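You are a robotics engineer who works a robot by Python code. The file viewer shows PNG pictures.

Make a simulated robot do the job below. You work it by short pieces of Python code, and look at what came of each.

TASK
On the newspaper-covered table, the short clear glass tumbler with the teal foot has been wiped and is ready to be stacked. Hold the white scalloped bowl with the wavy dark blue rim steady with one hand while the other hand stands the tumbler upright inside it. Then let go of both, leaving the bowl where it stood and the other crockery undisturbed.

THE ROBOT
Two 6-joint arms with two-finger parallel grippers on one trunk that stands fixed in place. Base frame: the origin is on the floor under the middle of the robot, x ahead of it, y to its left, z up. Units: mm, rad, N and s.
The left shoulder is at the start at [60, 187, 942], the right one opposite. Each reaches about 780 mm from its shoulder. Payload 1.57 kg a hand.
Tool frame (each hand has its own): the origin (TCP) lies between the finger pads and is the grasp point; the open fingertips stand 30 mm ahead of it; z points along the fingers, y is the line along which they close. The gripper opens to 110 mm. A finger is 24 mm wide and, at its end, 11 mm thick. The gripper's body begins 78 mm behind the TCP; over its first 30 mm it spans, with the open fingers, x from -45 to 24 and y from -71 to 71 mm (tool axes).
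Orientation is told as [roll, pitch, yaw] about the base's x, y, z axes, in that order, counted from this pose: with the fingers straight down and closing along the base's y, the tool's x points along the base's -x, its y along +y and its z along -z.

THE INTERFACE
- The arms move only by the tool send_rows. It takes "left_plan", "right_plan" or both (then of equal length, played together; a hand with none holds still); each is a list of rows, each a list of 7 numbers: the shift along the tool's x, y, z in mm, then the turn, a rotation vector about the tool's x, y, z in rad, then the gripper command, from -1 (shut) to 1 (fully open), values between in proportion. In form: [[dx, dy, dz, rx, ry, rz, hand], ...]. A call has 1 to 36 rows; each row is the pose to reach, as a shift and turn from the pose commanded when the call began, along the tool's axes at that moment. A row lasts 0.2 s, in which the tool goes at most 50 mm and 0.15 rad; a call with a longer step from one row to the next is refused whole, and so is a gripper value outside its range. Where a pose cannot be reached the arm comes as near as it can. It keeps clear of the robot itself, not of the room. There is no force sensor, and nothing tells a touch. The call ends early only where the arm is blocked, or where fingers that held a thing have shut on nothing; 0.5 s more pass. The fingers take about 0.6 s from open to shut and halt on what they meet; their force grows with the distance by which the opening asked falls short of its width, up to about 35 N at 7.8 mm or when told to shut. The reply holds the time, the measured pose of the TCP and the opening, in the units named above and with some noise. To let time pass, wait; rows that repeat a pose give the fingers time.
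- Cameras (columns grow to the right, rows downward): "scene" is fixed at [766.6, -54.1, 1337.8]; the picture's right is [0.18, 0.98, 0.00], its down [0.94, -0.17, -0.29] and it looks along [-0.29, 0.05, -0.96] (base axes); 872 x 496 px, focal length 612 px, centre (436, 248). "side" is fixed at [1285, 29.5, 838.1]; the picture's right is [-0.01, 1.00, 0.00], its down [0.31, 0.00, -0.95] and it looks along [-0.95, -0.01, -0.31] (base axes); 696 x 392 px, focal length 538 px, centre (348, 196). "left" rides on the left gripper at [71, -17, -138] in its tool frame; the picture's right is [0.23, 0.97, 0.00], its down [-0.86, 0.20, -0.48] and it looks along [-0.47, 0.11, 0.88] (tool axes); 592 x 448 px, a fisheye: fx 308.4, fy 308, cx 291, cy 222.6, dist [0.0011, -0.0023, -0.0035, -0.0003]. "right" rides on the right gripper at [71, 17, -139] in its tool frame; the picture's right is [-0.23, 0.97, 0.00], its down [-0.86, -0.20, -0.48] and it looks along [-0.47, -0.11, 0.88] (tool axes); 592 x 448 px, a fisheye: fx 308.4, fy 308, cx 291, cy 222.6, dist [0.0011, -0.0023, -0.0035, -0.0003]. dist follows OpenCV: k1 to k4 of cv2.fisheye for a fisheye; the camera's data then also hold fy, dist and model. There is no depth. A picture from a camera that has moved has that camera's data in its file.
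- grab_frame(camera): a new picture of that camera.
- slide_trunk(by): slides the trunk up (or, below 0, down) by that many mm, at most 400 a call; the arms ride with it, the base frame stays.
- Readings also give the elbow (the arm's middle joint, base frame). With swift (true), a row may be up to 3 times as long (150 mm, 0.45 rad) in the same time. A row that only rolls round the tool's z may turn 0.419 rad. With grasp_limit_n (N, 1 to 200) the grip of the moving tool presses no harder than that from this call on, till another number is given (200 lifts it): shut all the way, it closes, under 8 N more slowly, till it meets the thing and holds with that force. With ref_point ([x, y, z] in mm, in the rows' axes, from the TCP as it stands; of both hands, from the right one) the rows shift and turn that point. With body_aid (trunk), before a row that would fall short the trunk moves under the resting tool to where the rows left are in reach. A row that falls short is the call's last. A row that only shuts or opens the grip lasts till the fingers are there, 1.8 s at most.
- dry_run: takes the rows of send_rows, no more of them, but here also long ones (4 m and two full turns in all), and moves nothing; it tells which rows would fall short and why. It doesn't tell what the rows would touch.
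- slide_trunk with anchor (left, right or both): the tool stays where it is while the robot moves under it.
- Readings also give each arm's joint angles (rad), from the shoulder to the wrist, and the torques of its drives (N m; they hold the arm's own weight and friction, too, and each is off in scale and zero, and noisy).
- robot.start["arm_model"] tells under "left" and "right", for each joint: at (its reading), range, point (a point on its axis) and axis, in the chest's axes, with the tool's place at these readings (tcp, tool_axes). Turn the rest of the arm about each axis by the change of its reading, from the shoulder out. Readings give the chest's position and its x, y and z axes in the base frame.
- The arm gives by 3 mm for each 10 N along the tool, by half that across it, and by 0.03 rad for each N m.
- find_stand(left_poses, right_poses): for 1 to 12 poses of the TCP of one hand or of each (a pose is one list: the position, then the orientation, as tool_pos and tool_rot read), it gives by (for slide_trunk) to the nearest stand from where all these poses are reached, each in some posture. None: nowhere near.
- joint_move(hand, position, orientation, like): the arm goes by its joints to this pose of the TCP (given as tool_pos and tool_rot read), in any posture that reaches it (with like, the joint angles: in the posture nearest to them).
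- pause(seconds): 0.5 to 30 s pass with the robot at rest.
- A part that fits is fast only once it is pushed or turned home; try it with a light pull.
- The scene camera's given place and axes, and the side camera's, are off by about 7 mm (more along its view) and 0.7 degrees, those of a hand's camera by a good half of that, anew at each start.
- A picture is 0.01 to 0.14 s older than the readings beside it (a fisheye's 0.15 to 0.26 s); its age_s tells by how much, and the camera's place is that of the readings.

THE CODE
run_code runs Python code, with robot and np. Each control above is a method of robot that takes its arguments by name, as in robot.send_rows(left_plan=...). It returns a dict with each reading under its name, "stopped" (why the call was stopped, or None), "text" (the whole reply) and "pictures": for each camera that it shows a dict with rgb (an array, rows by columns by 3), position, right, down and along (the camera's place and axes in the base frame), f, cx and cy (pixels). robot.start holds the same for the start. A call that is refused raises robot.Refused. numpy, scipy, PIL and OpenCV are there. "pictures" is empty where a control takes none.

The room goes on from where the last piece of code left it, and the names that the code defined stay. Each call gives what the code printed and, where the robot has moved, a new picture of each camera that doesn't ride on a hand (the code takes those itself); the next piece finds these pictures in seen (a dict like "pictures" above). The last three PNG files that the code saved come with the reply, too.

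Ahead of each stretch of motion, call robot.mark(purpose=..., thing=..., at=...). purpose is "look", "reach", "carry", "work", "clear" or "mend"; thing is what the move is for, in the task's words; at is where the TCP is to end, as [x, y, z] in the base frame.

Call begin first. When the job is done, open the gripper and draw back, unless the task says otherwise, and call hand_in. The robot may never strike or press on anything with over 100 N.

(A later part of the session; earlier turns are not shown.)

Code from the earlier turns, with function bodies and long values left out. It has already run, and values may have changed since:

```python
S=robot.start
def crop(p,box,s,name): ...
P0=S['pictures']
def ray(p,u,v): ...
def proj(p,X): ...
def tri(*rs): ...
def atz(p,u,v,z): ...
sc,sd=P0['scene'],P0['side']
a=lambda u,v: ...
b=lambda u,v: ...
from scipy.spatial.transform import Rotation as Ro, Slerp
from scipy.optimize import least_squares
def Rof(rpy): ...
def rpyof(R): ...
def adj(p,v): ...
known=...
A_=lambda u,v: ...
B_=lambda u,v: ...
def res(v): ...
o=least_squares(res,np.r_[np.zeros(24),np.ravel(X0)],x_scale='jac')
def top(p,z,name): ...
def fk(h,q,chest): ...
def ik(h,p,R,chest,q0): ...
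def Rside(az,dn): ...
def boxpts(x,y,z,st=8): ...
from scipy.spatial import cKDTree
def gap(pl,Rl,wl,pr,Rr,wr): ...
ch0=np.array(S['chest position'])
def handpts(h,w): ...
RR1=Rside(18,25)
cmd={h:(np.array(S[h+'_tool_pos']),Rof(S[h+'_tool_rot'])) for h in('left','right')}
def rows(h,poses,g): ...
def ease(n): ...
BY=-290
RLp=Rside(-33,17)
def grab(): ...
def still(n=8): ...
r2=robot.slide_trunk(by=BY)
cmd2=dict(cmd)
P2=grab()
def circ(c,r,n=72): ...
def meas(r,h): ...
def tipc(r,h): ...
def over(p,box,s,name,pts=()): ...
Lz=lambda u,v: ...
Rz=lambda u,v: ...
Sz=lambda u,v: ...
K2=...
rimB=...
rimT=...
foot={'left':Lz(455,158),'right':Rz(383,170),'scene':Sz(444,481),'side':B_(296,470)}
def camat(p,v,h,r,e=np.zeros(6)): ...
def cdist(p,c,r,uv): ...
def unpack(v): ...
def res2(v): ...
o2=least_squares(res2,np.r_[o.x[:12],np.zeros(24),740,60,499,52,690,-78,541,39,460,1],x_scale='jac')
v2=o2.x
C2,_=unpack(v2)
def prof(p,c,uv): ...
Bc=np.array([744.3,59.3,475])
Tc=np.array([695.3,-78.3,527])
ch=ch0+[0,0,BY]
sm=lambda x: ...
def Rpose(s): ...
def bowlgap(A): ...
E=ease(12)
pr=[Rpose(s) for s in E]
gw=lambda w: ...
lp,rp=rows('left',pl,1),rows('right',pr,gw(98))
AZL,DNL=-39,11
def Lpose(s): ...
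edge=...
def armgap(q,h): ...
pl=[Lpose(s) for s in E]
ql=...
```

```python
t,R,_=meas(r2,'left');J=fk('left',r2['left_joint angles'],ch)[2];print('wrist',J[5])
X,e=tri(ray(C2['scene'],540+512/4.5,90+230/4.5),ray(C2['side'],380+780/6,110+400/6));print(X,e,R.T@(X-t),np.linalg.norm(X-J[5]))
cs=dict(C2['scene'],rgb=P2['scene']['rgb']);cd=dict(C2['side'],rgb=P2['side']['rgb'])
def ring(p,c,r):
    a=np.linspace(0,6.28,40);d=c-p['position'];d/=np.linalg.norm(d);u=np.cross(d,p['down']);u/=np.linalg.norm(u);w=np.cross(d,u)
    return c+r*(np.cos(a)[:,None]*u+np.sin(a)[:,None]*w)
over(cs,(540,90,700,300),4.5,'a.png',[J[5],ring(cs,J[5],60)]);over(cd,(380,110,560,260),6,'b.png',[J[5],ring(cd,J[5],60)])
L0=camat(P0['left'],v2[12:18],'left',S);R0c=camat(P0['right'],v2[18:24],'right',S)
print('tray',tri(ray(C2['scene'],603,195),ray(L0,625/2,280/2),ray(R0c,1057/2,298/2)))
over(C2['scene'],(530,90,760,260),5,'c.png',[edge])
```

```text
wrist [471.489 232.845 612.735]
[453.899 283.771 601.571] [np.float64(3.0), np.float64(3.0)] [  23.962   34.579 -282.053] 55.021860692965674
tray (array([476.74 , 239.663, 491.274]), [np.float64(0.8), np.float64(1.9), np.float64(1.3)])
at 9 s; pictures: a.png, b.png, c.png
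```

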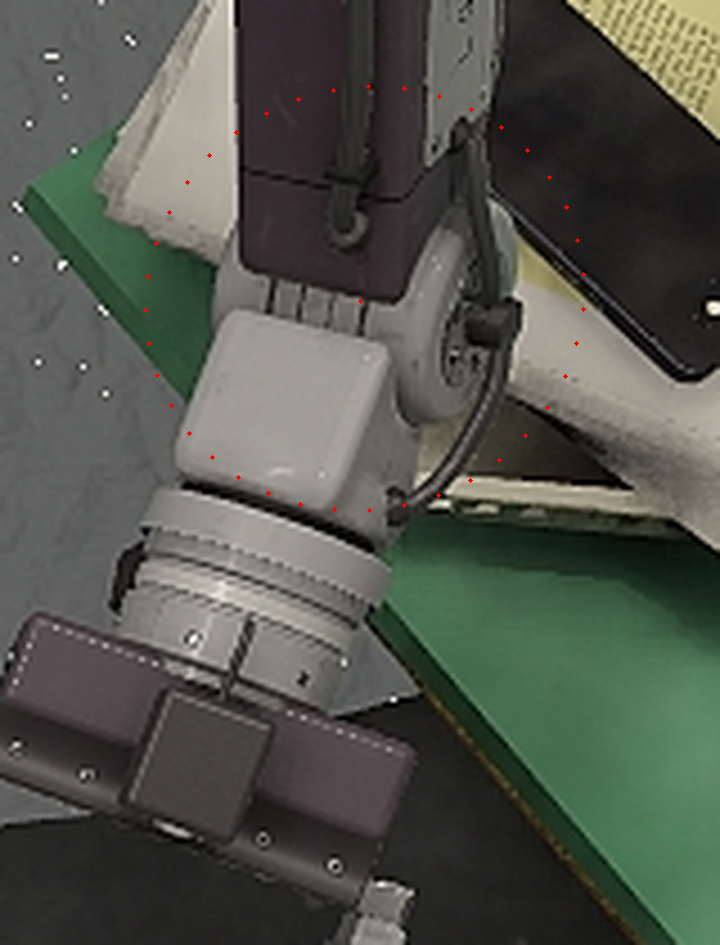

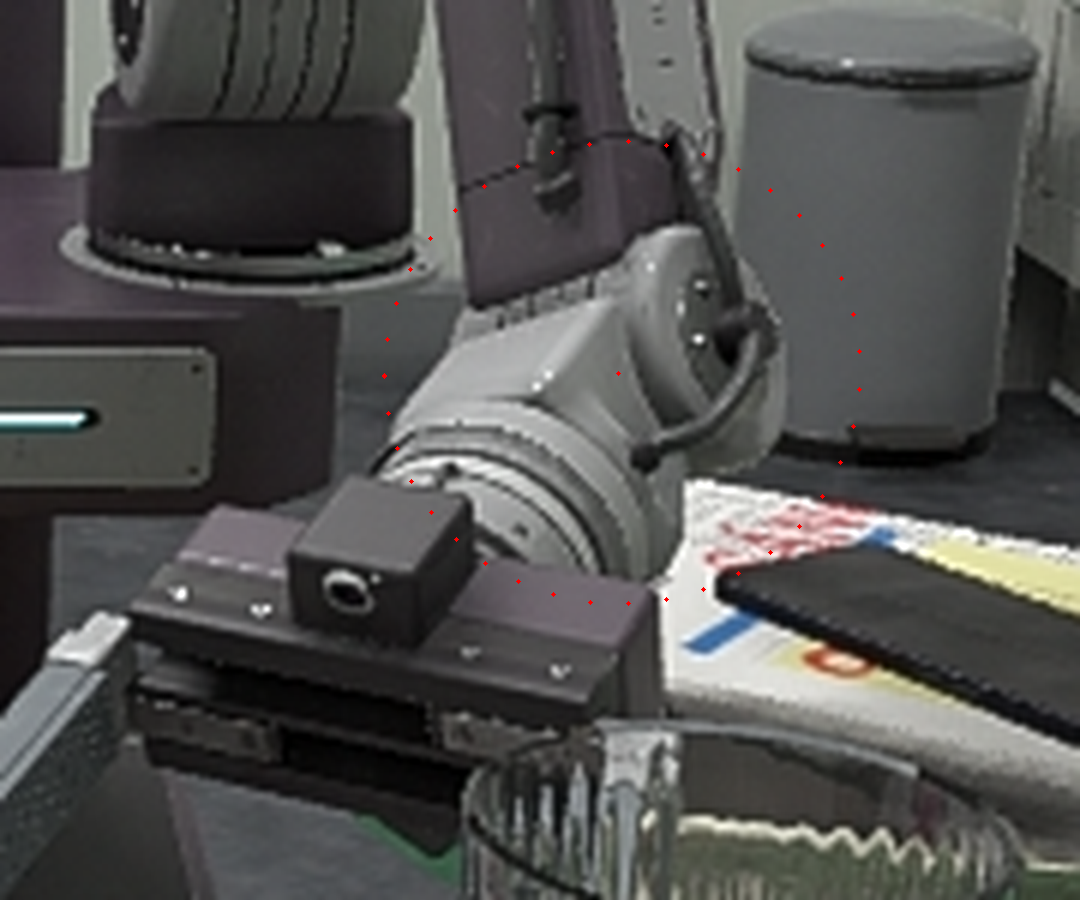

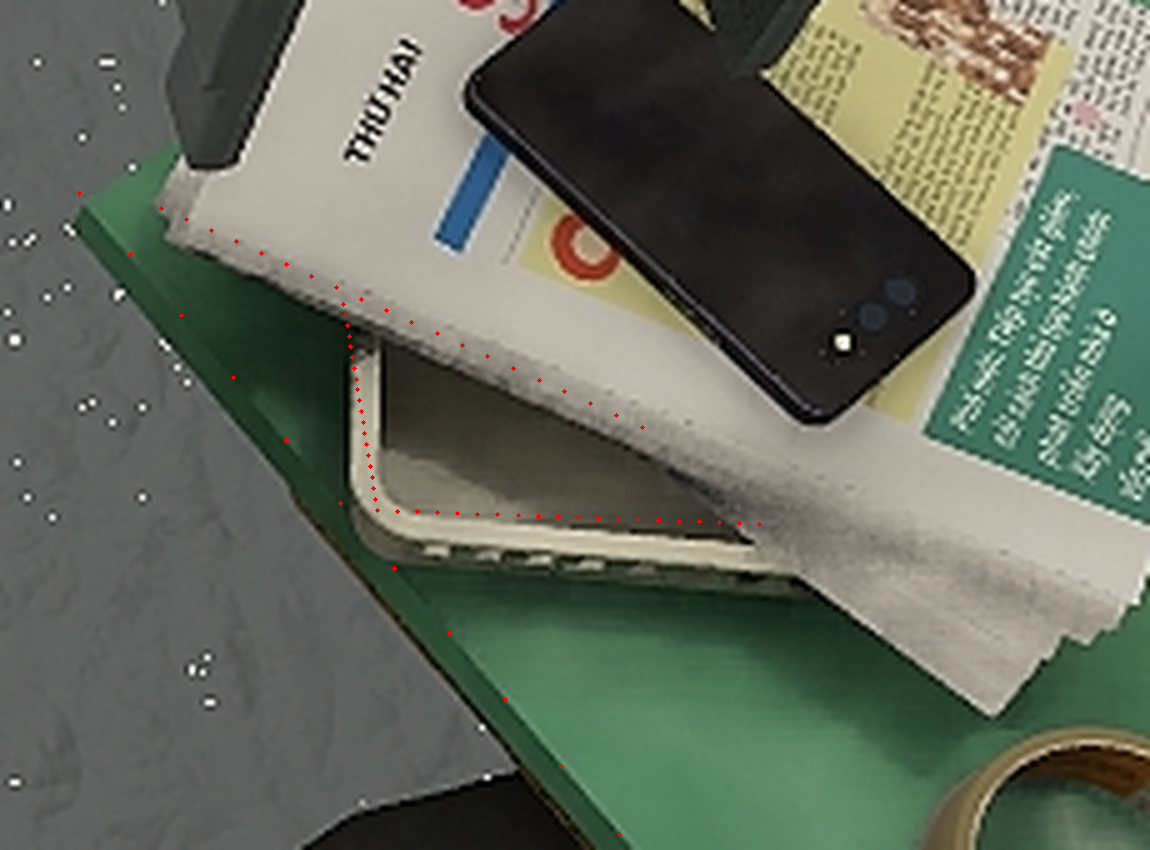

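```python
E=ease(13);pl=[Lpose(s) for s in E];pr=[Rpose(s) for s in E]
lp,rp=rows('left',pl,1),rows('right',pr,gw(98))
robot.mark(purpose='reach',thing='white scalloped bowl (left hand) and glass tumbler (right hand)',at=[float(v) for v in pl[-1][0]])
r3=robot.send_rows(left_plan=lp,right_plan=rp);print(r3['text'])
cmd['left'],cmd['right']=pl[-1],pr[-1]
for h in cmd: print(cmd[h][0],rpyof(cmd[h][1]))
def cal(P,r): return {'scene':adj(P['scene'],v2[:6]),'side':adj(P['side'],v2[6:12]),'left':camat(P['left'],v2[12:18],'left',r),'right':camat(P['right'],v2[18:24],'right',r)}
C3=cal(grab(),r3)
pts=[circ(v2[36:39],52,24),circ(v2[40:43],39,24),[*v2[40:42],v2[44]]]
over(C3['left'],(0,0,592,448),2,'left.png',pts);over(C3['right'],(0,0,592,448),2,'right.png',pts);over(C3['scene'],(320,280,640,470),4.5,'c.png')
```

```text
time: 12.0
left_tool_pos: [732.6, 68.6, 477.3]
left_tool_rot: [0.01, -1.377, -0.687]
left_gripper_width: 110.1
left_joint angles: [0.063, 1.365, 0.0, 0.991, -1.051, -0.866, 0.67]
left_joint torques: [0.5, -16.31, 0.74, -2.31, 0.91, -1.2, 0.11]
left_elbow: [344.7, 204.7, 678.3]
right_tool_pos: [688.5, -79.9, 529.9]
right_tool_rot: [0.001, -1.133, 0.316]
right_gripper_width: 97.8
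right_joint angles: [-0.091, 0.873, 0.0, 1.611, -0.431, -0.506, 0.286]
right_joint torques: [0.47, -13.68, -0.18, -4.47, 0.22, -1.0, -0.06]
right_elbow: [297.8, -165.8, 809.8]
left joints allow a turn about the tool's z of: [3.665, -2.269]
right joints allow a turn about the tool's z of: [2.618, -3.316]
trunk travel left (down, up): [-180.0, 810.0]
chest position: [0.1, 0.4, 653.7]
chest axes: [[1.0, 0.0, -0.0012], [0.0, 1.0, -0.0001], [0.0012, 0.0001, 1.0]]
[732.857  68.566 477.862] [ 0.    -1.379 -0.681]
[689.266 -80.26  529.958] [ 0.    -1.134  0.314]
at 12 s; pictures: scene, side, left.png, right.png, c.png
```

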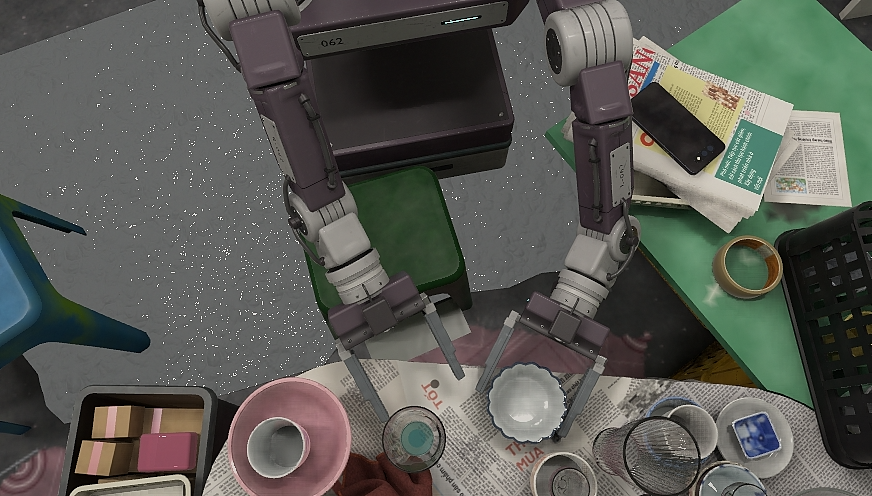

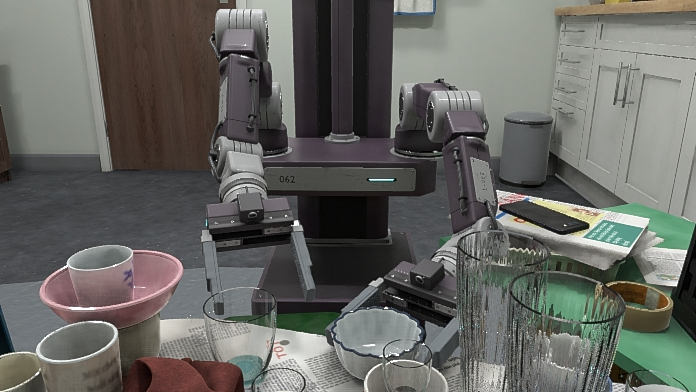

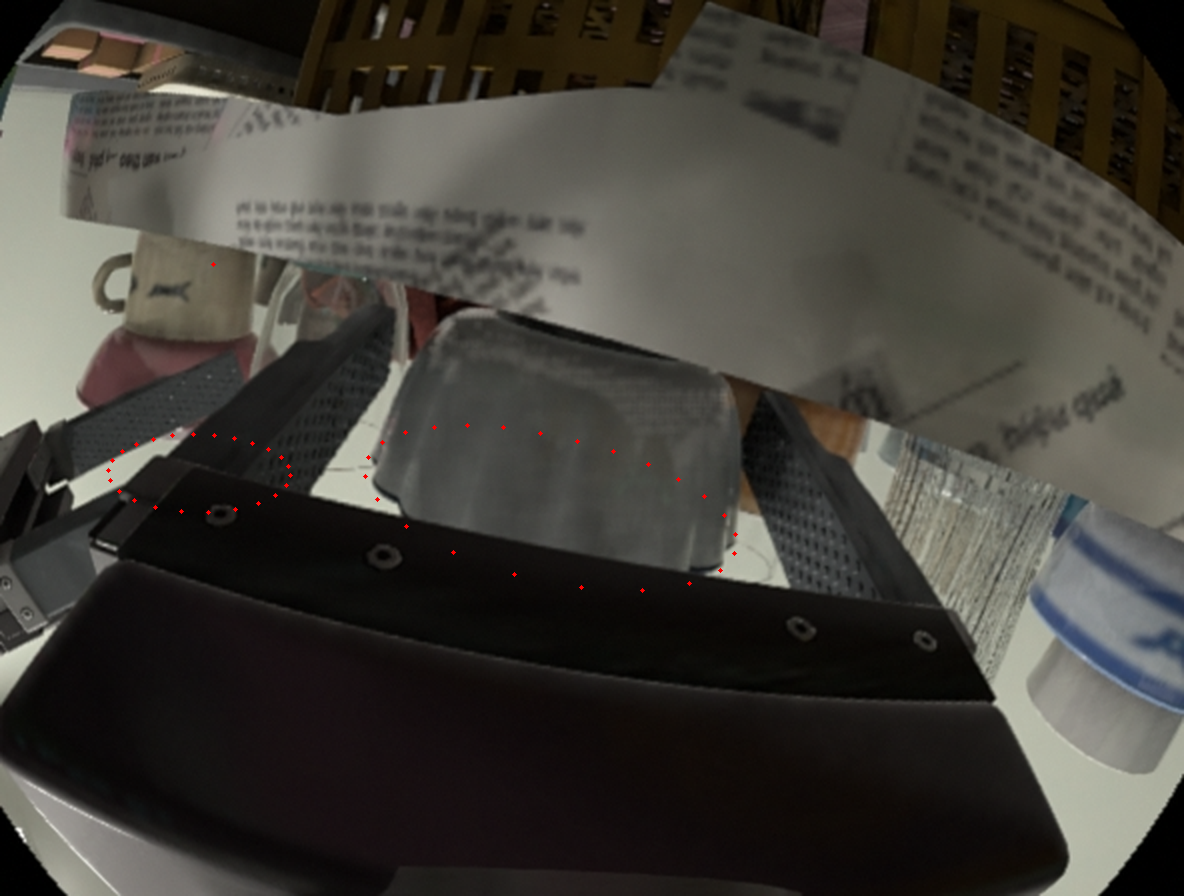

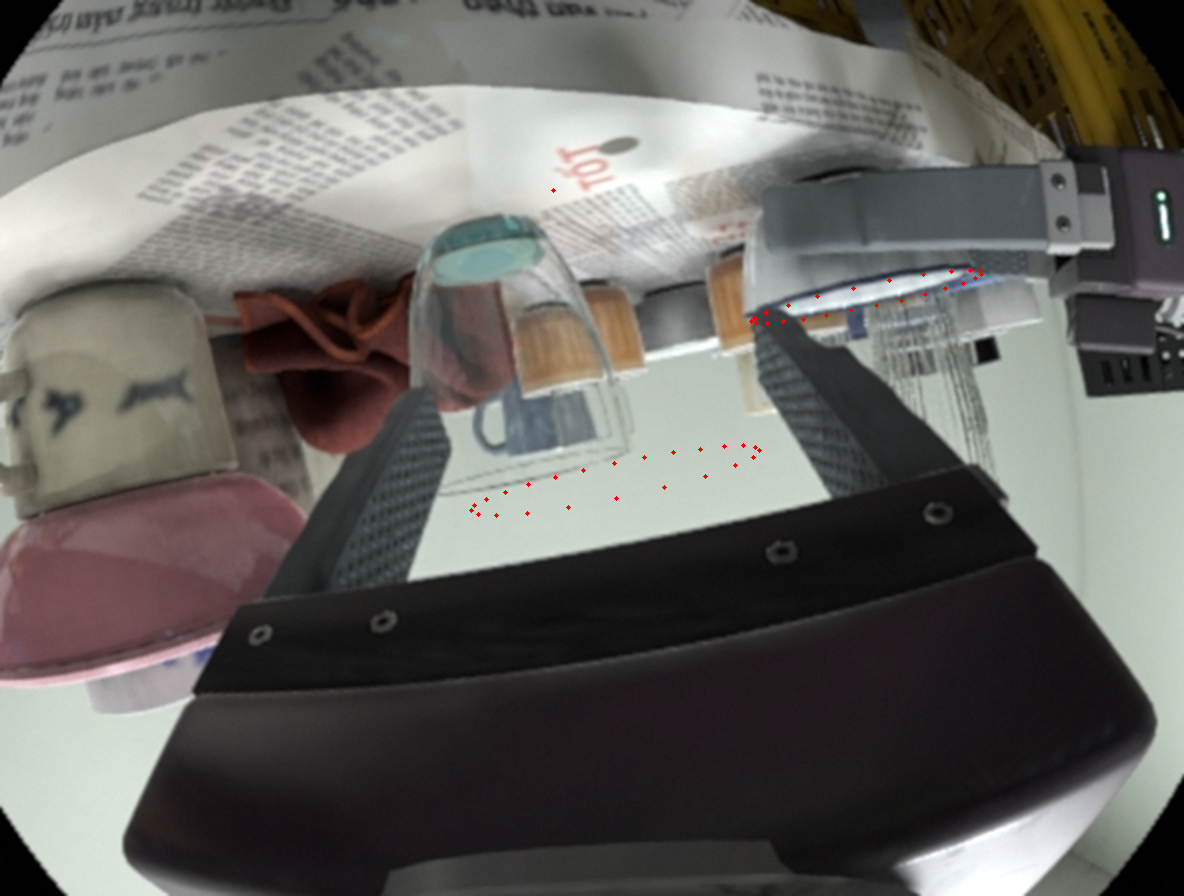

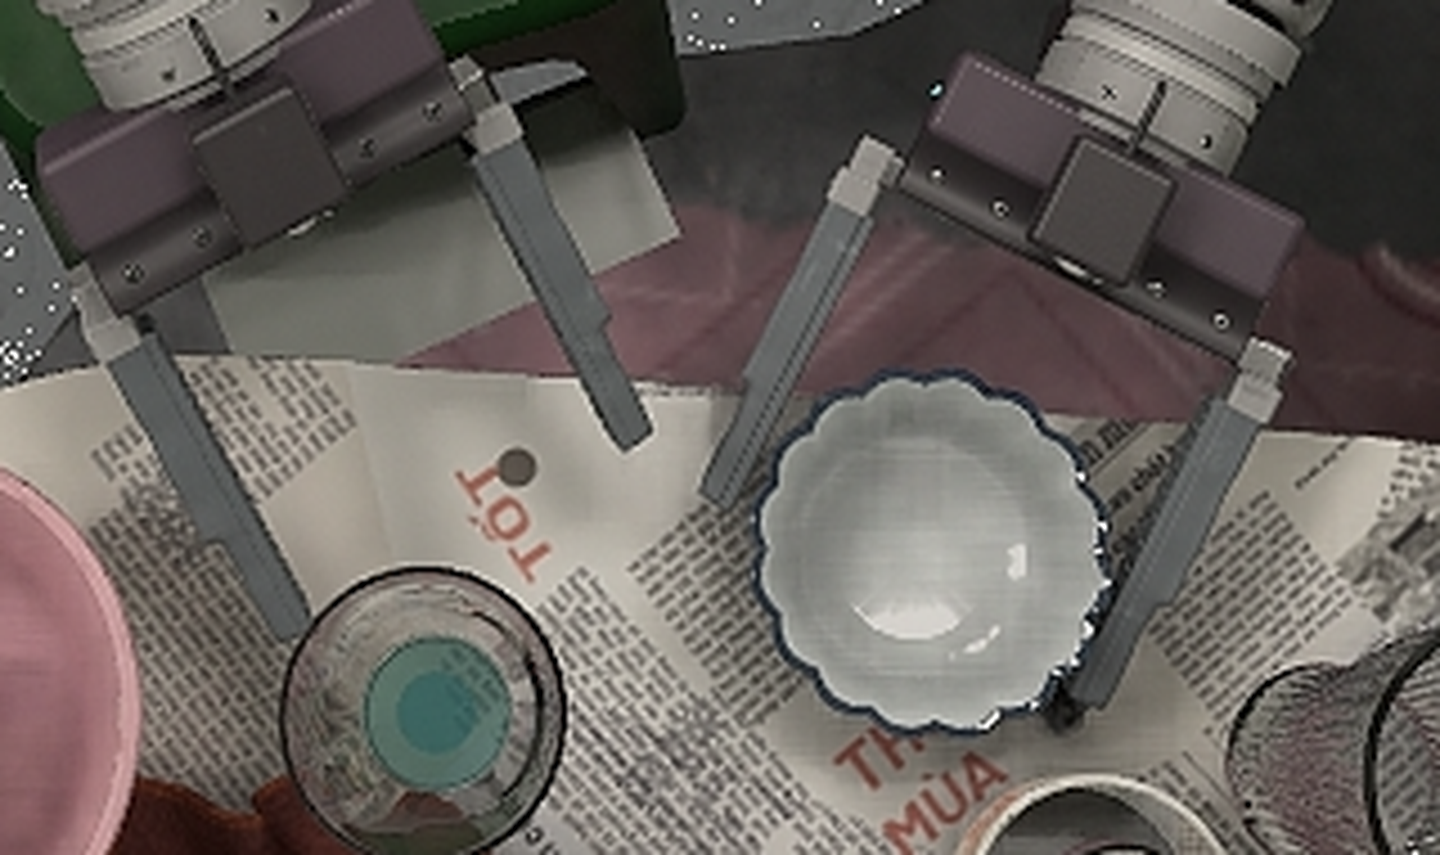

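```python
C3b=cal(grab(),r3)
print(np.abs(C3b['scene']['rgb'].astype(int)-C3['scene']['rgb'])[400:480,375:455].mean())
over(C3b['scene'],(310,350,500,496),7,'a.png');over(C3b['side'],(150,250,350,392),6.5,'b.png');over(C3b['right'],(150,80,380,280),5,'c.png')
```

```text
0.7972395833333333
at 12 s; pictures: a.png, b.png, c.png
```

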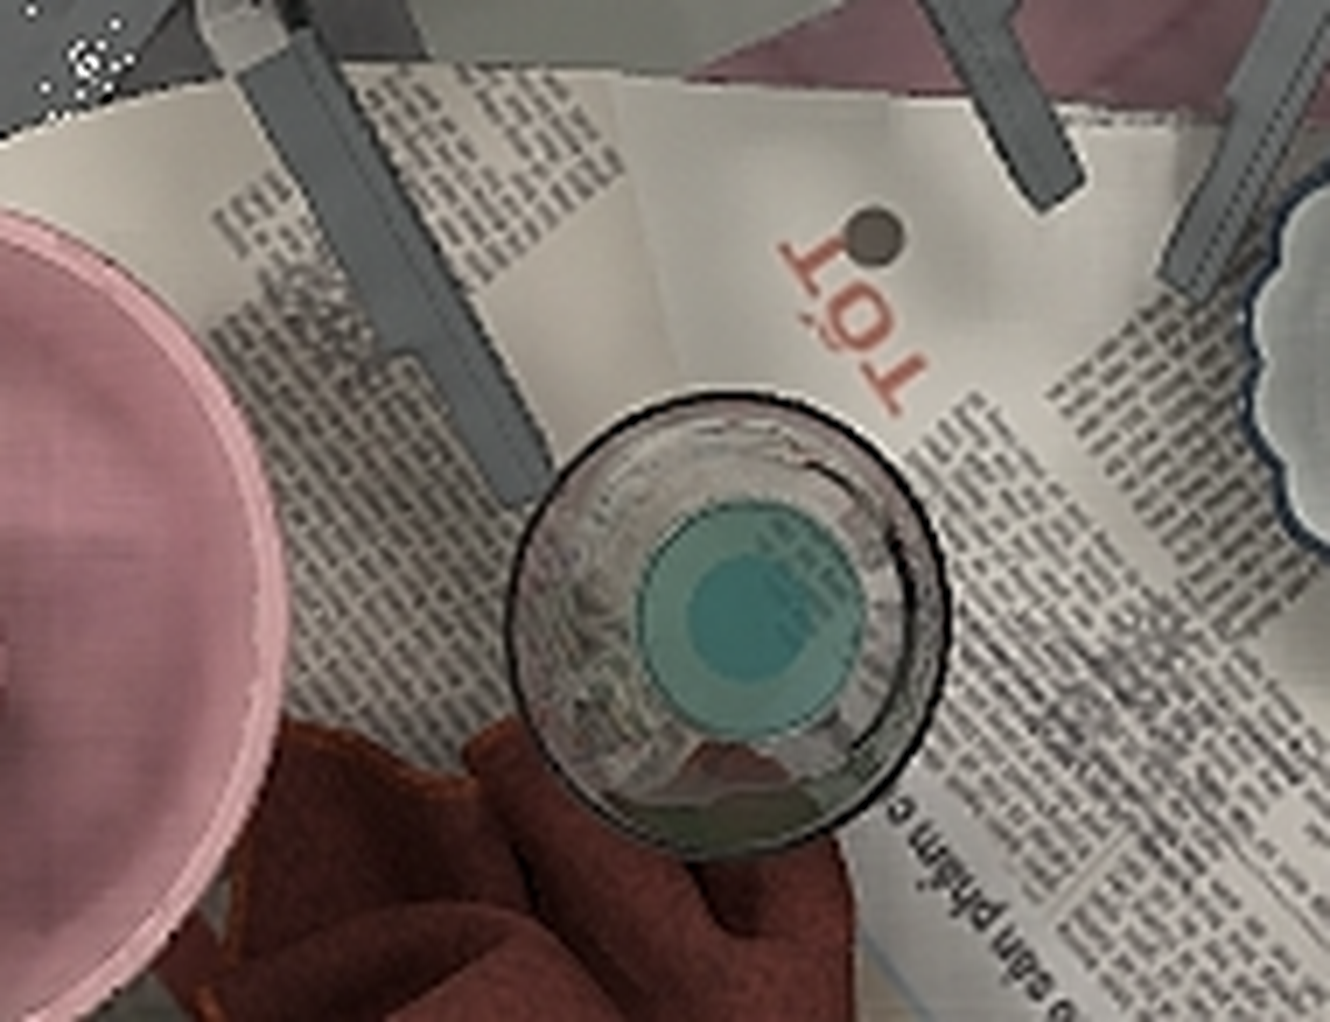

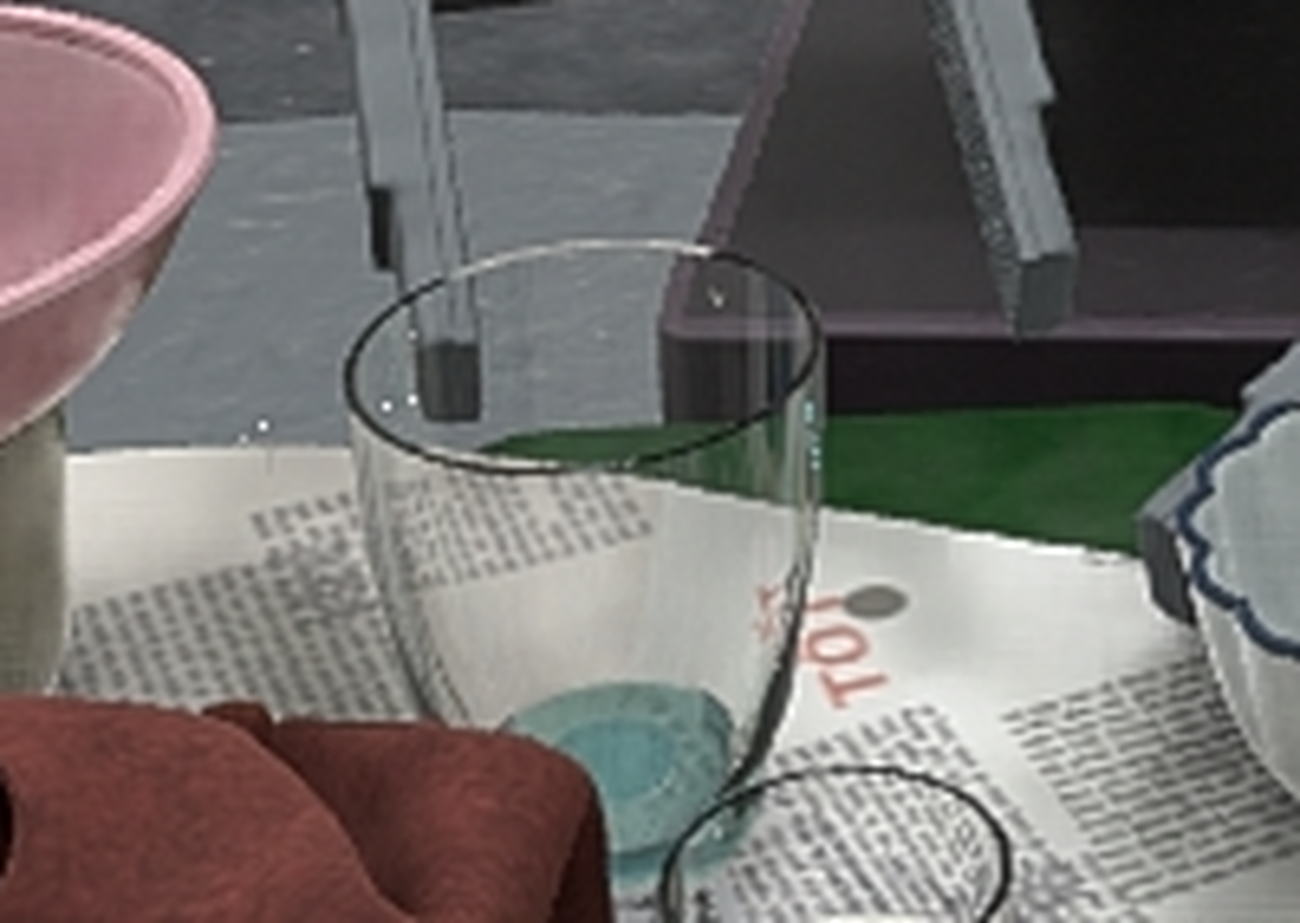

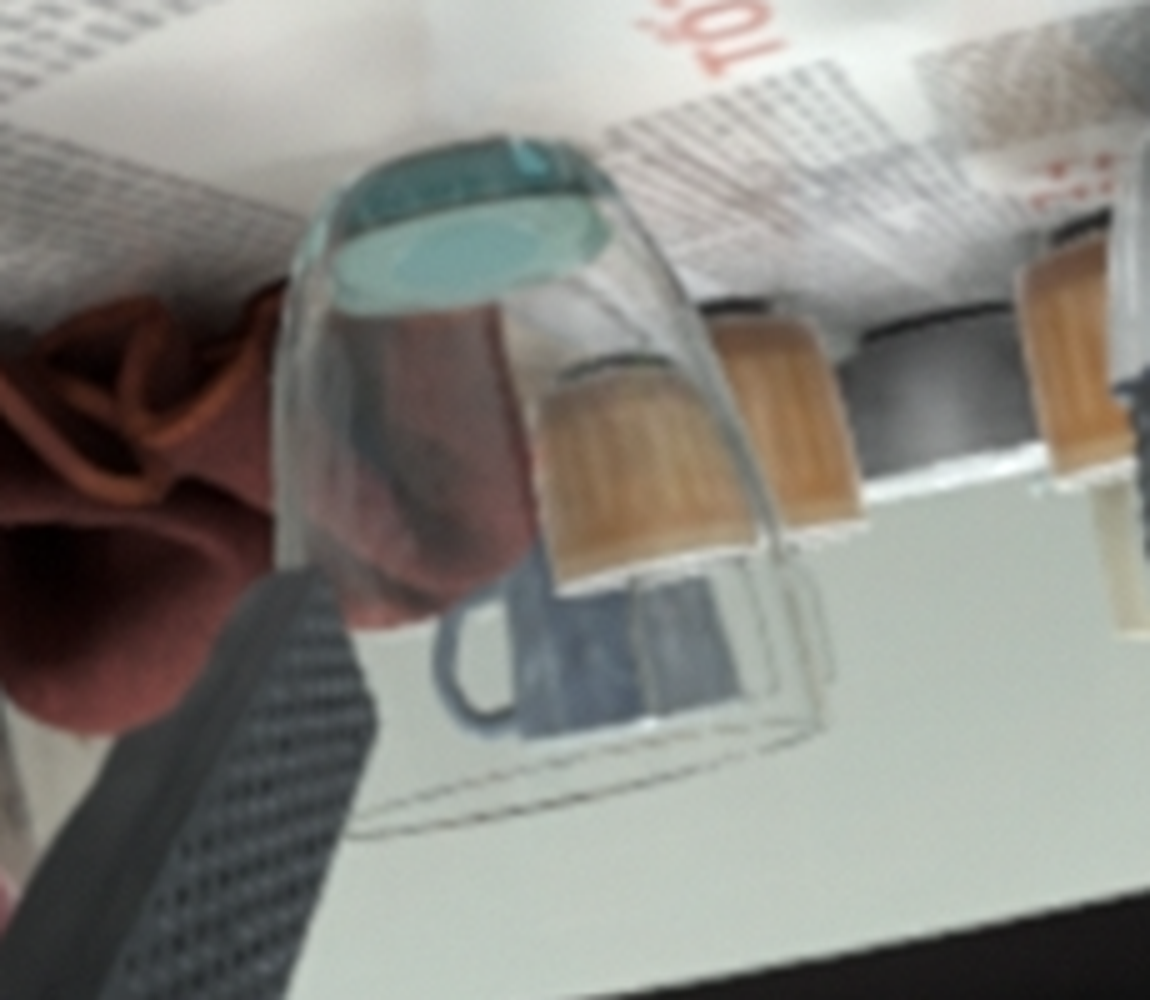

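```python
Sz=lambda u,v:(310+u/7,350+v/7);Dz=lambda u,v:(150+u/6.5,250+v/6.5);Rz=lambda u,v:(150+u/5,80+v/5)
def fitc(C,obs,x0):
    o=least_squares(lambda v:[cdist(C[c],v[:3],v[3],uv) for c in obs for uv in obs[c]],x0);return o.x,np.abs(o.fun).max()
T2,e=fitc(C3b,{'scene':[Sz(*p) for p in[(510,630),(948,622),(728,396),(728,857)]],'side':[Dz(*p) for p in[(348,380),(820,335),(550,470),(620,242)]],'right':[Rz(*p) for p in[(820,725),(600,800),(550,768),(400,835)]]},[762,-94,542,39]);print('rim',T2,e)
print('foot',tri(ray(C3b['scene'],*Sz(751,618)),ray(C3b['side'],*Dz(617,762)),ray(C3b['right'],*Rz(472,252))))
PK,e=fitc(C3b,{'scene':[(229,441),(351,435),(290,377.5),(333,483),(247,397)],'side':[(39.5,292),(183,269),(150,251),(85,314),(150,298)]},[738,-240,560,76]);print('pink',PK,e)
def revgap(A,c,prof_):
    prof_=np.array(prof_,float);t=np.linspace(0,len(prof_)-1,200);Q=np.c_[np.interp(t,range(len(prof_)),prof_[:,0]),np.interp(t,range(len(prof_)),prof_[:,1])]
    return round(cKDTree(Q).query(np.c_[np.linalg.norm(A[:,:2]-c[:2],axis=1),A[:,2]])[0].min(),1)
pinkp=[[42,450],[45,520],[58,528],[PK[3],PK[2]-4],[PK[3],PK[2]+2]];tump=[[22,450],[31,474],[35.5,496],[38,516],[39.5,542]]
Tc=np.array([T2[0],T2[1],527.]);p0=cmd['right'][0];AZ=-9
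d0=np.linalg.norm((Tc-p0)[:2]);print(d0,np.degrees(np.arctan2(*(Tc-p0)[1::-1])))
RG=Rside(AZ,25);pg=Tc-7*RG[:,2]
n=14;pr=[]
for k in range(1,n+1):
    t=k/n;pr.append((p0+(pg-p0)*sm((t-.25)/.75),Rside(18+(AZ-18)*sm(t/.5),25)))
W=94;qr=r3['right_joint angles']
for r in [cmd['right']]+pr:
    qr,e=ik('right',*r,ch,qr);B=handpts('right',W)@r[1].T+r[0]
    print(r[0].round(),qr[4:].round(2),round(e,1),'tumbler',revgap(B,Tc,tump),'pink',revgap(B,PK,pinkp),'hands',round(gap(*cmd['left'],110,*r,W)))
# bowl between the left fingers
for uv in[(372,482),(738,520)]: print(prof(C3b['left'],Bc,(uv[0]/2,uv[1]/2)))
pts=[circ(T2[:3],T2[3],24),circ(PK[:3],PK[3],36),tipc(r3,'left'),tipc(r3,'right'),circ(v2[36:39],52,24)]
over(C3b['scene'],(220,330,620,496),3.6,'a.png',pts)
```

```text
rim [761.557 -93.111 541.373  38.876] 1.2410839718235218
foot (array([761.971, -92.306, 460.705]), [np.float64(1.3), np.float64(0.5), np.float64(0.9)])
pink [ 732.772 -241.664  557.388   74.885] 1.7278797167942728
73.42410528813431 -10.079544545349446
[689. -80. 530.] [-0.43 -0.5   0.29] 0.0 tumbler 0.3 pink 29.5 hands 34
[689. -80. 530.] [-0.36 -0.5   0.24] 0.0 tumbler 0.3 pink 29.9 hands 33
[689. -80. 530.] [-0.16 -0.49  0.11] 0.0 tumbler 1.4 pink 30.9 hands 32
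[689. -80. 530.] [ 0.11 -0.49 -0.08] 0.0 tumbler 6.6 pink 32.0 hands 31
[690. -80. 530.] [ 0.41 -0.5  -0.27] 0.0 tumbler 12.0 pink 33.9 hands 30
[693. -81. 530.] [ 0.67 -0.52 -0.45] 0.0 tumbler 15.2 pink 34.7 hands 31
[699. -82. 530.] [ 0.86 -0.53 -0.59] 0.0 tumbler 15.5 pink 33.3 hands 35
[706. -83. 530.] [ 0.95 -0.53 -0.67] 0.0 tumbler 13.0 pink 30.4 hands 39
[715. -85. 530.] [ 0.98 -0.5  -0.71] 0.0 tumbler 9.7 pink 26.2 hands 42
[725. -87. 530.] [ 1.02 -0.48 -0.76] 0.0 tumbler 7.9 pink 22.4 hands 44
[734. -88. 530.] [ 1.07 -0.46 -0.82] 0.0 tumbler 7.7 pink 19.6 hands 47
[742. -90. 530.] [ 1.12 -0.44 -0.89] 0.0 tumbler 7.7 pink 17.6 hands 50
[749. -91. 530.] [ 1.17 -0.42 -0.95] 0.0 tumbler 7.6 pink 16.2 hands 53
[754. -92. 530.] [ 1.21 -0.41 -0.99] 0.0 tumbler 7.6 pink 15.4 hands 55
[755. -92. 530.] [ 1.22 -0.4  -1.01] 0.0 tumbler 7.6 pink 15.1 hands 55
(np.float64(49.6), np.float64(504.4))
(np.float64(50.0), np.float64(491.6))
at 12 s; pictures: a.png
```

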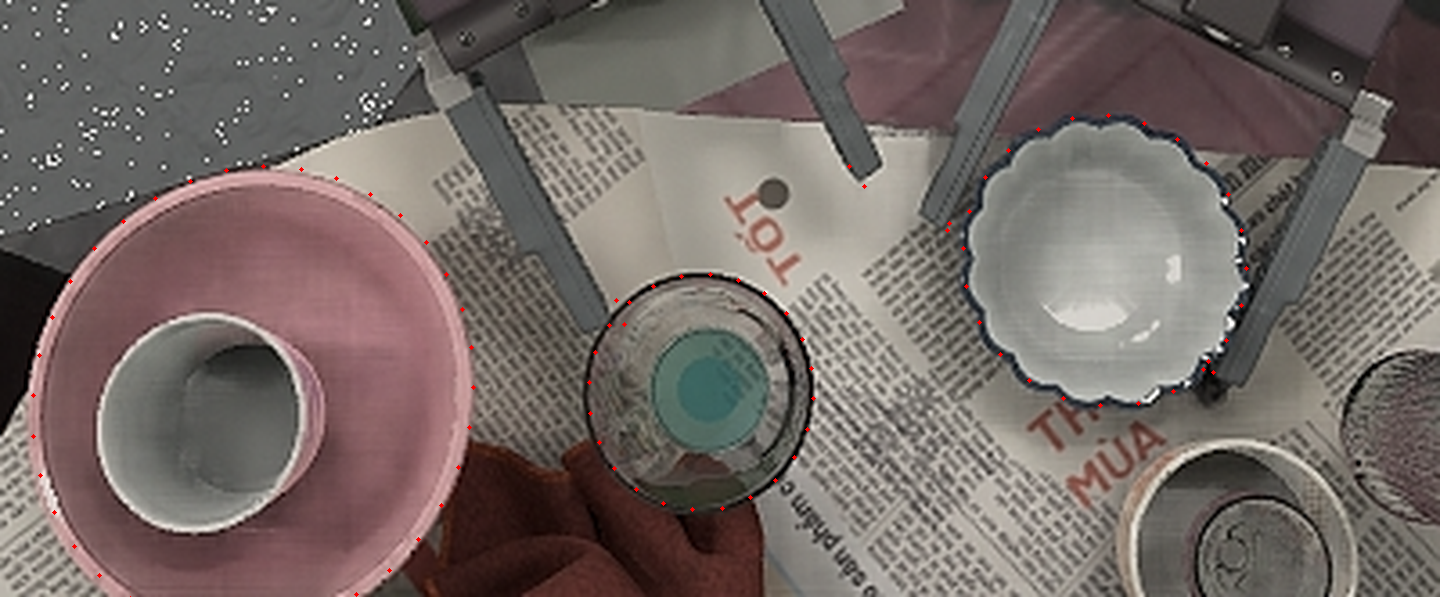

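```python
Tc=np.array([761.8,-92.8,527.]);pg=Tc-6*RG[:,2]
pr=[]
for k in range(1,n+1):
    t=k/n;pr.append((p0+(pg-p0)*sm((t-.25)/.75)+np.array([-4,0,0])*sm(t/.12)*(1-sm((t-.25)/.4)),Rside(18+(AZ-18)*sm(t/.5),25)))
lp,rp=rows('left',[cmd['left']]*n,-1),rows('right',pr,gw(98))
t=robot.dry_run(left_plan=lp,right_plan=rp)['text'];print(t);assert 'every row' in t
robot.mark(purpose='reach',thing='glass tumbler with the teal foot, at its new place; left hand holds the bowl',at=[float(v) for v in pg])
r4=robot.send_rows(left_plan=lp,right_plan=rp,grasp_limit_n=12);print(r4['text'])
cmd['right']=pr[-1]
C4=cal(grab(),r4)
pts=[circ(v2[36:39],52,24),circ(T2[:3],39,24),[*Tc[:2],461]]
over(C4['right'],(0,0,592,448),2,'right.png',pts);over(C4['scene'],(300,300,640,496),4.2,'c.png',pts)
```

```text
every row is in reach
time: 15.1
left_tool_pos: [732.5, 68.8, 477.7]
left_tool_rot: [-0.004, -1.376, -0.671]
left_gripper_width: 96.0
left_joint angles: [0.063, 1.363, 0.0, 0.993, -1.054, -0.864, 0.677]
left_joint torques: [1.37, -15.06, 0.64, -1.89, 0.69, -0.42, 0.15]
left_elbow: [347.4, 204.0, 676.3]
right_tool_pos: [755.3, -92.2, 529.2]
right_tool_rot: [0.004, -1.133, -0.157]
right_gripper_width: 97.8
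right_joint angles: [-0.264, 1.108, 0.0, 1.084, 1.213, -0.403, -0.997]
right_joint torques: [0.9, -15.39, -0.2, -5.42, -0.4, -0.43, -0.03]
right_elbow: [321.9, -115.6, 752.5]
left joints allow a turn about the tool's z of: [3.665, -2.269]
right joints allow a turn about the tool's z of: [4.014, -1.92]
trunk travel left (down, up): [-180.0, 810.0]
chest position: [-0.0, 0.4, 653.8]
chest axes: [[1.0, 0.0, -0.001], [0.0, 1.0, -0.0001], [0.001, 0.0001, 1.0]]
at 15 s; pictures: scene, side, right.png, c.png
```

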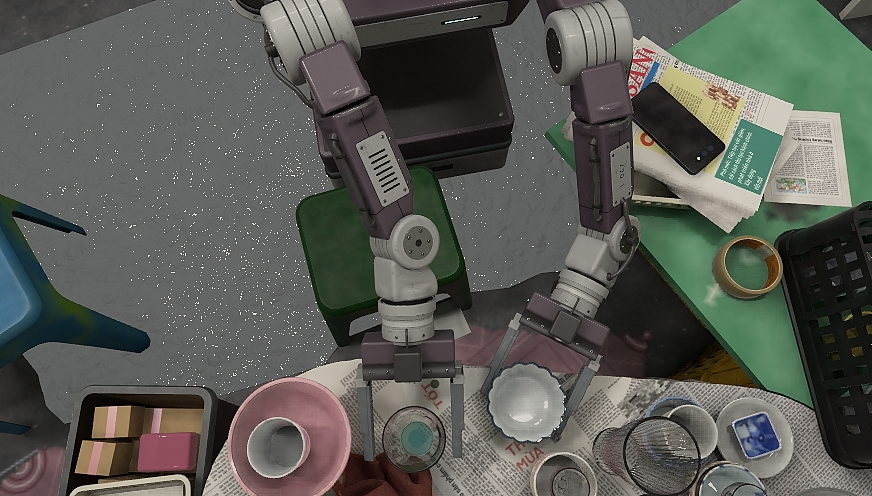

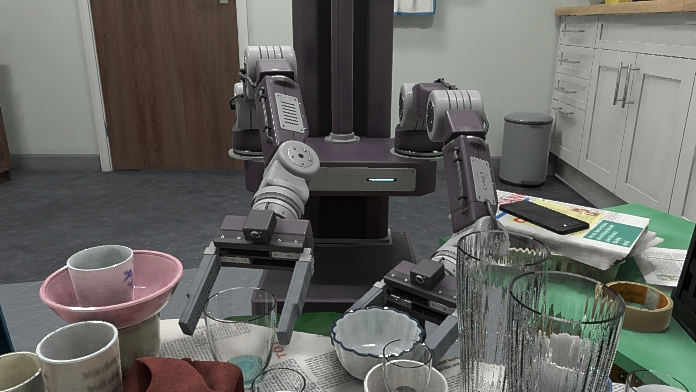

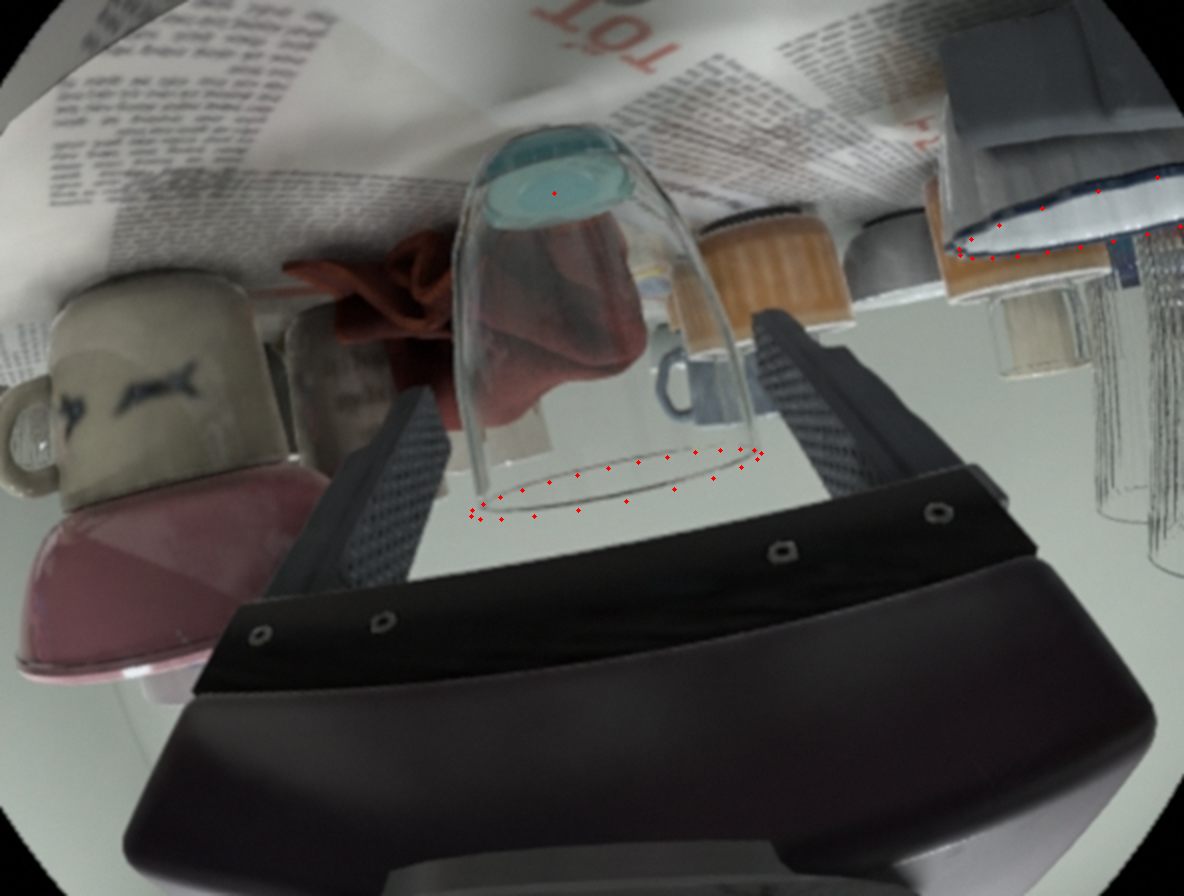

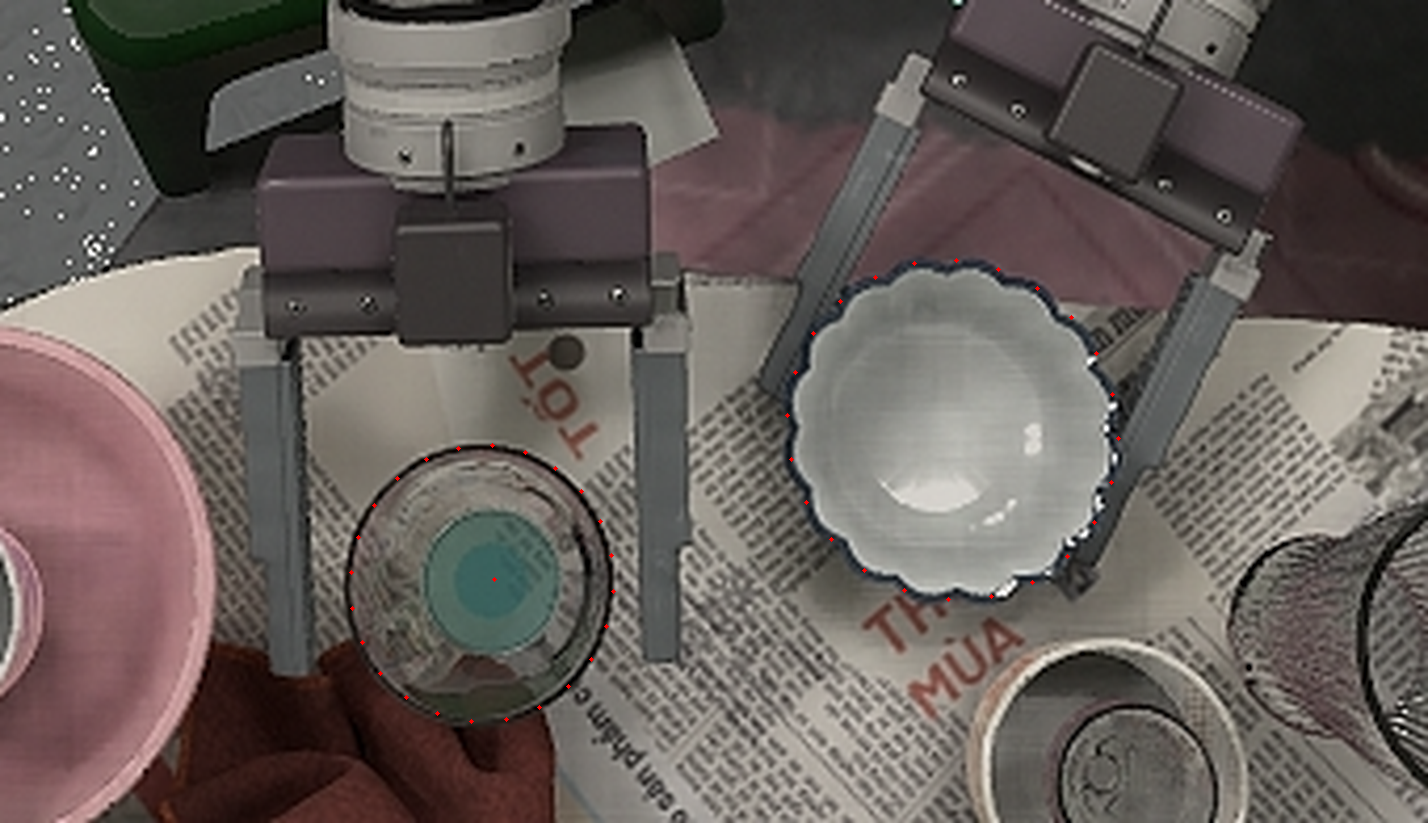

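```python
robot.mark(purpose='reach',thing='glass tumbler with the teal foot',at=[float(v) for v in pg])
r5=robot.send_rows(right_plan=[[0,0,0,0,0,0,-1]],grasp_limit_n=18);print(r5['text'])
C5=cal(grab(),r5)
over(C5['right'],(0,0,592,448),2,'right.png',pts)
Tb=np.array([Bc[0],Bc[1],527.])
def carry(t):
    u=sm((t-.17)/.83);c=Tc+(Tb-Tc)*u+np.array([-14*np.sin(np.pi*u),0,66*sm(t/.45)])
    R=Rside(AZ+(42-AZ)*sm((t-.17)/.83),25);return c-6*R[:,2],R,c
qr=r5['right_joint angles'];LH=handpts('left',96)@cmd['left'][1].T+cmd['left'][0]
TP=np.vstack([circ([0,0,z-527],np.interp(z,np.array(tump)[:,1],np.array(tump)[:,0]),36) for z in range(450,543,6)])
for t in np.linspace(0,1,21):
    p,R,c=carry(t);qr,e=ik('right',p,R,ch,qr);B=handpts('right',76)@R.T+p
    print(c.round(),qr[4:].round(2),round(e,1),'pink',revgap(B,PK,pinkp),'hands',round(gap(*cmd['left'],96,p,R,76)),'glass-bowl',round(bowlgap(TP+c)),'glass-left',round(cKDTree(LH).query(TP+c)[0].min()))
```

```text
time: 16.5
left_tool_pos: [732.6, 68.8, 477.7]
left_tool_rot: [-0.004, -1.376, -0.671]
left_gripper_width: 96.0
left_joint angles: [0.063, 1.363, 0.0, 0.993, -1.054, -0.864, 0.677]
left_joint torques: [1.27, -14.74, 0.68, -1.76, 0.65, -0.41, 0.14]
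left_elbow: [347.4, 204.0, 676.3]
right_tool_pos: [755.0, -92.1, 529.4]
right_tool_rot: [-0.002, -1.131, -0.153]
right_gripper_width: 77.6
right_joint angles: [-0.264, 1.107, 0.0, 1.084, 1.218, -0.401, -1.005]
right_joint torques: [0.37, -14.71, -0.14, -4.89, -0.18, -0.32, -0.05]
right_elbow: [321.9, -115.6, 752.5]
right joints allow a turn about the tool's z of: [4.014, -1.92]
trunk travel left (down, up): [-180.0, 810.0]
chest position: [-0.1, 0.4, 653.8]
chest axes: [[1.0, 0.0, -0.0009], [0.0, 1.0, -0.0001], [0.0009, 0.0001, 1.0]]
[762. -93. 527.] [ 1.23 -0.4  -1.02] 0.0 pink 24.0 hands 61 glass-bowl 64 glass-left 70
[762. -93. 529.] [ 1.24 -0.4  -1.03] 0.0 pink 23.5 hands 63 glass-bowl 64 glass-left 70
[762. -93. 535.] [ 1.27 -0.4  -1.06] 0.0 pink 22.8 hands 67 glass-bowl 65 glass-left 71
[762. -93. 544.] [ 1.31 -0.39 -1.1 ] 0.0 pink 22.8 hands 74 glass-bowl 66 glass-left 73
[762. -92. 555.] [ 1.35 -0.39 -1.15] 0.0 pink 23.5 hands 82 glass-bowl 67 glass-left 75
[760. -89. 565.] [ 1.36 -0.37 -1.17] 0.0 pink 26.9 hands 89 glass-bowl 66 glass-left 75
[758. -83. 576.] [ 1.33 -0.33 -1.16] 0.0 pink 34.0 hands 95 glass-bowl 63 glass-left 72
[755. -74. 585.] [ 1.27 -0.29 -1.13] 0.0 pink 44.2 hands 99 glass-bowl 58 glass-left 67
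[751. -64. 591.] [ 1.15 -0.24 -1.03] 0.0 pink 55.1 hands 98 glass-bowl 50 glass-left 60
[747. -53. 593.] [ 0.92 -0.19 -0.84] 0.0 pink 65.6 hands 95 glass-bowl 40 glass-left 51
[743. -40. 593.] [ 0.54 -0.15 -0.5 ] 0.0 pink 76.5 hands 92 glass-bowl 28 glass-left 41
[740. -26. 593.] [-0.01 -0.13  0.01] 0.0 pink 87.1 hands 90 glass-bowl 18 glass-left 35
[739. -13. 593.] [-0.58 -0.15  0.54] 0.0 pink 91.9 hands 89 glass-bowl 15 glass-left 32
[738.   1. 593.] [-1.02 -0.19  0.94] 0.0 pink 97.1 hands 80 glass-bowl 15 glass-left 30
[738.  14. 593.] [-1.32 -0.25  1.19] 0.0 pink 102.7 hands 72 glass-bowl 15 glass-left 29
[739.  26. 593.] [-1.52 -0.31  1.37] 0.0 pink 107.9 hands 66 glass-bowl 15 glass-left 29
[741.  37. 593.] [-1.67 -0.37  1.5 ] 0.0 pink 111.5 hands 62 glass-bowl 16 glass-left 30
[742.  46. 593.] [-1.79 -0.43  1.6 ] 0.0 pink 113.8 hands 57 glass-bowl 21 glass-left 32
[743.  53. 593.] [-1.87 -0.48  1.67] 0.0 pink 115.1 hands 53 glass-bowl 26 glass-left 35
[744.  58. 593.] [-1.92 -0.52  1.72] 0.0 pink 116.0 hands 51 glass-bowl 30 glass-left 37
[744.  59. 593.] [-1.94 -0.53  1.74] 0.0 pink 116.4 hands 50 glass-bowl 32 glass-left 38
at 17 s; pictures: scene, side, right.png
```

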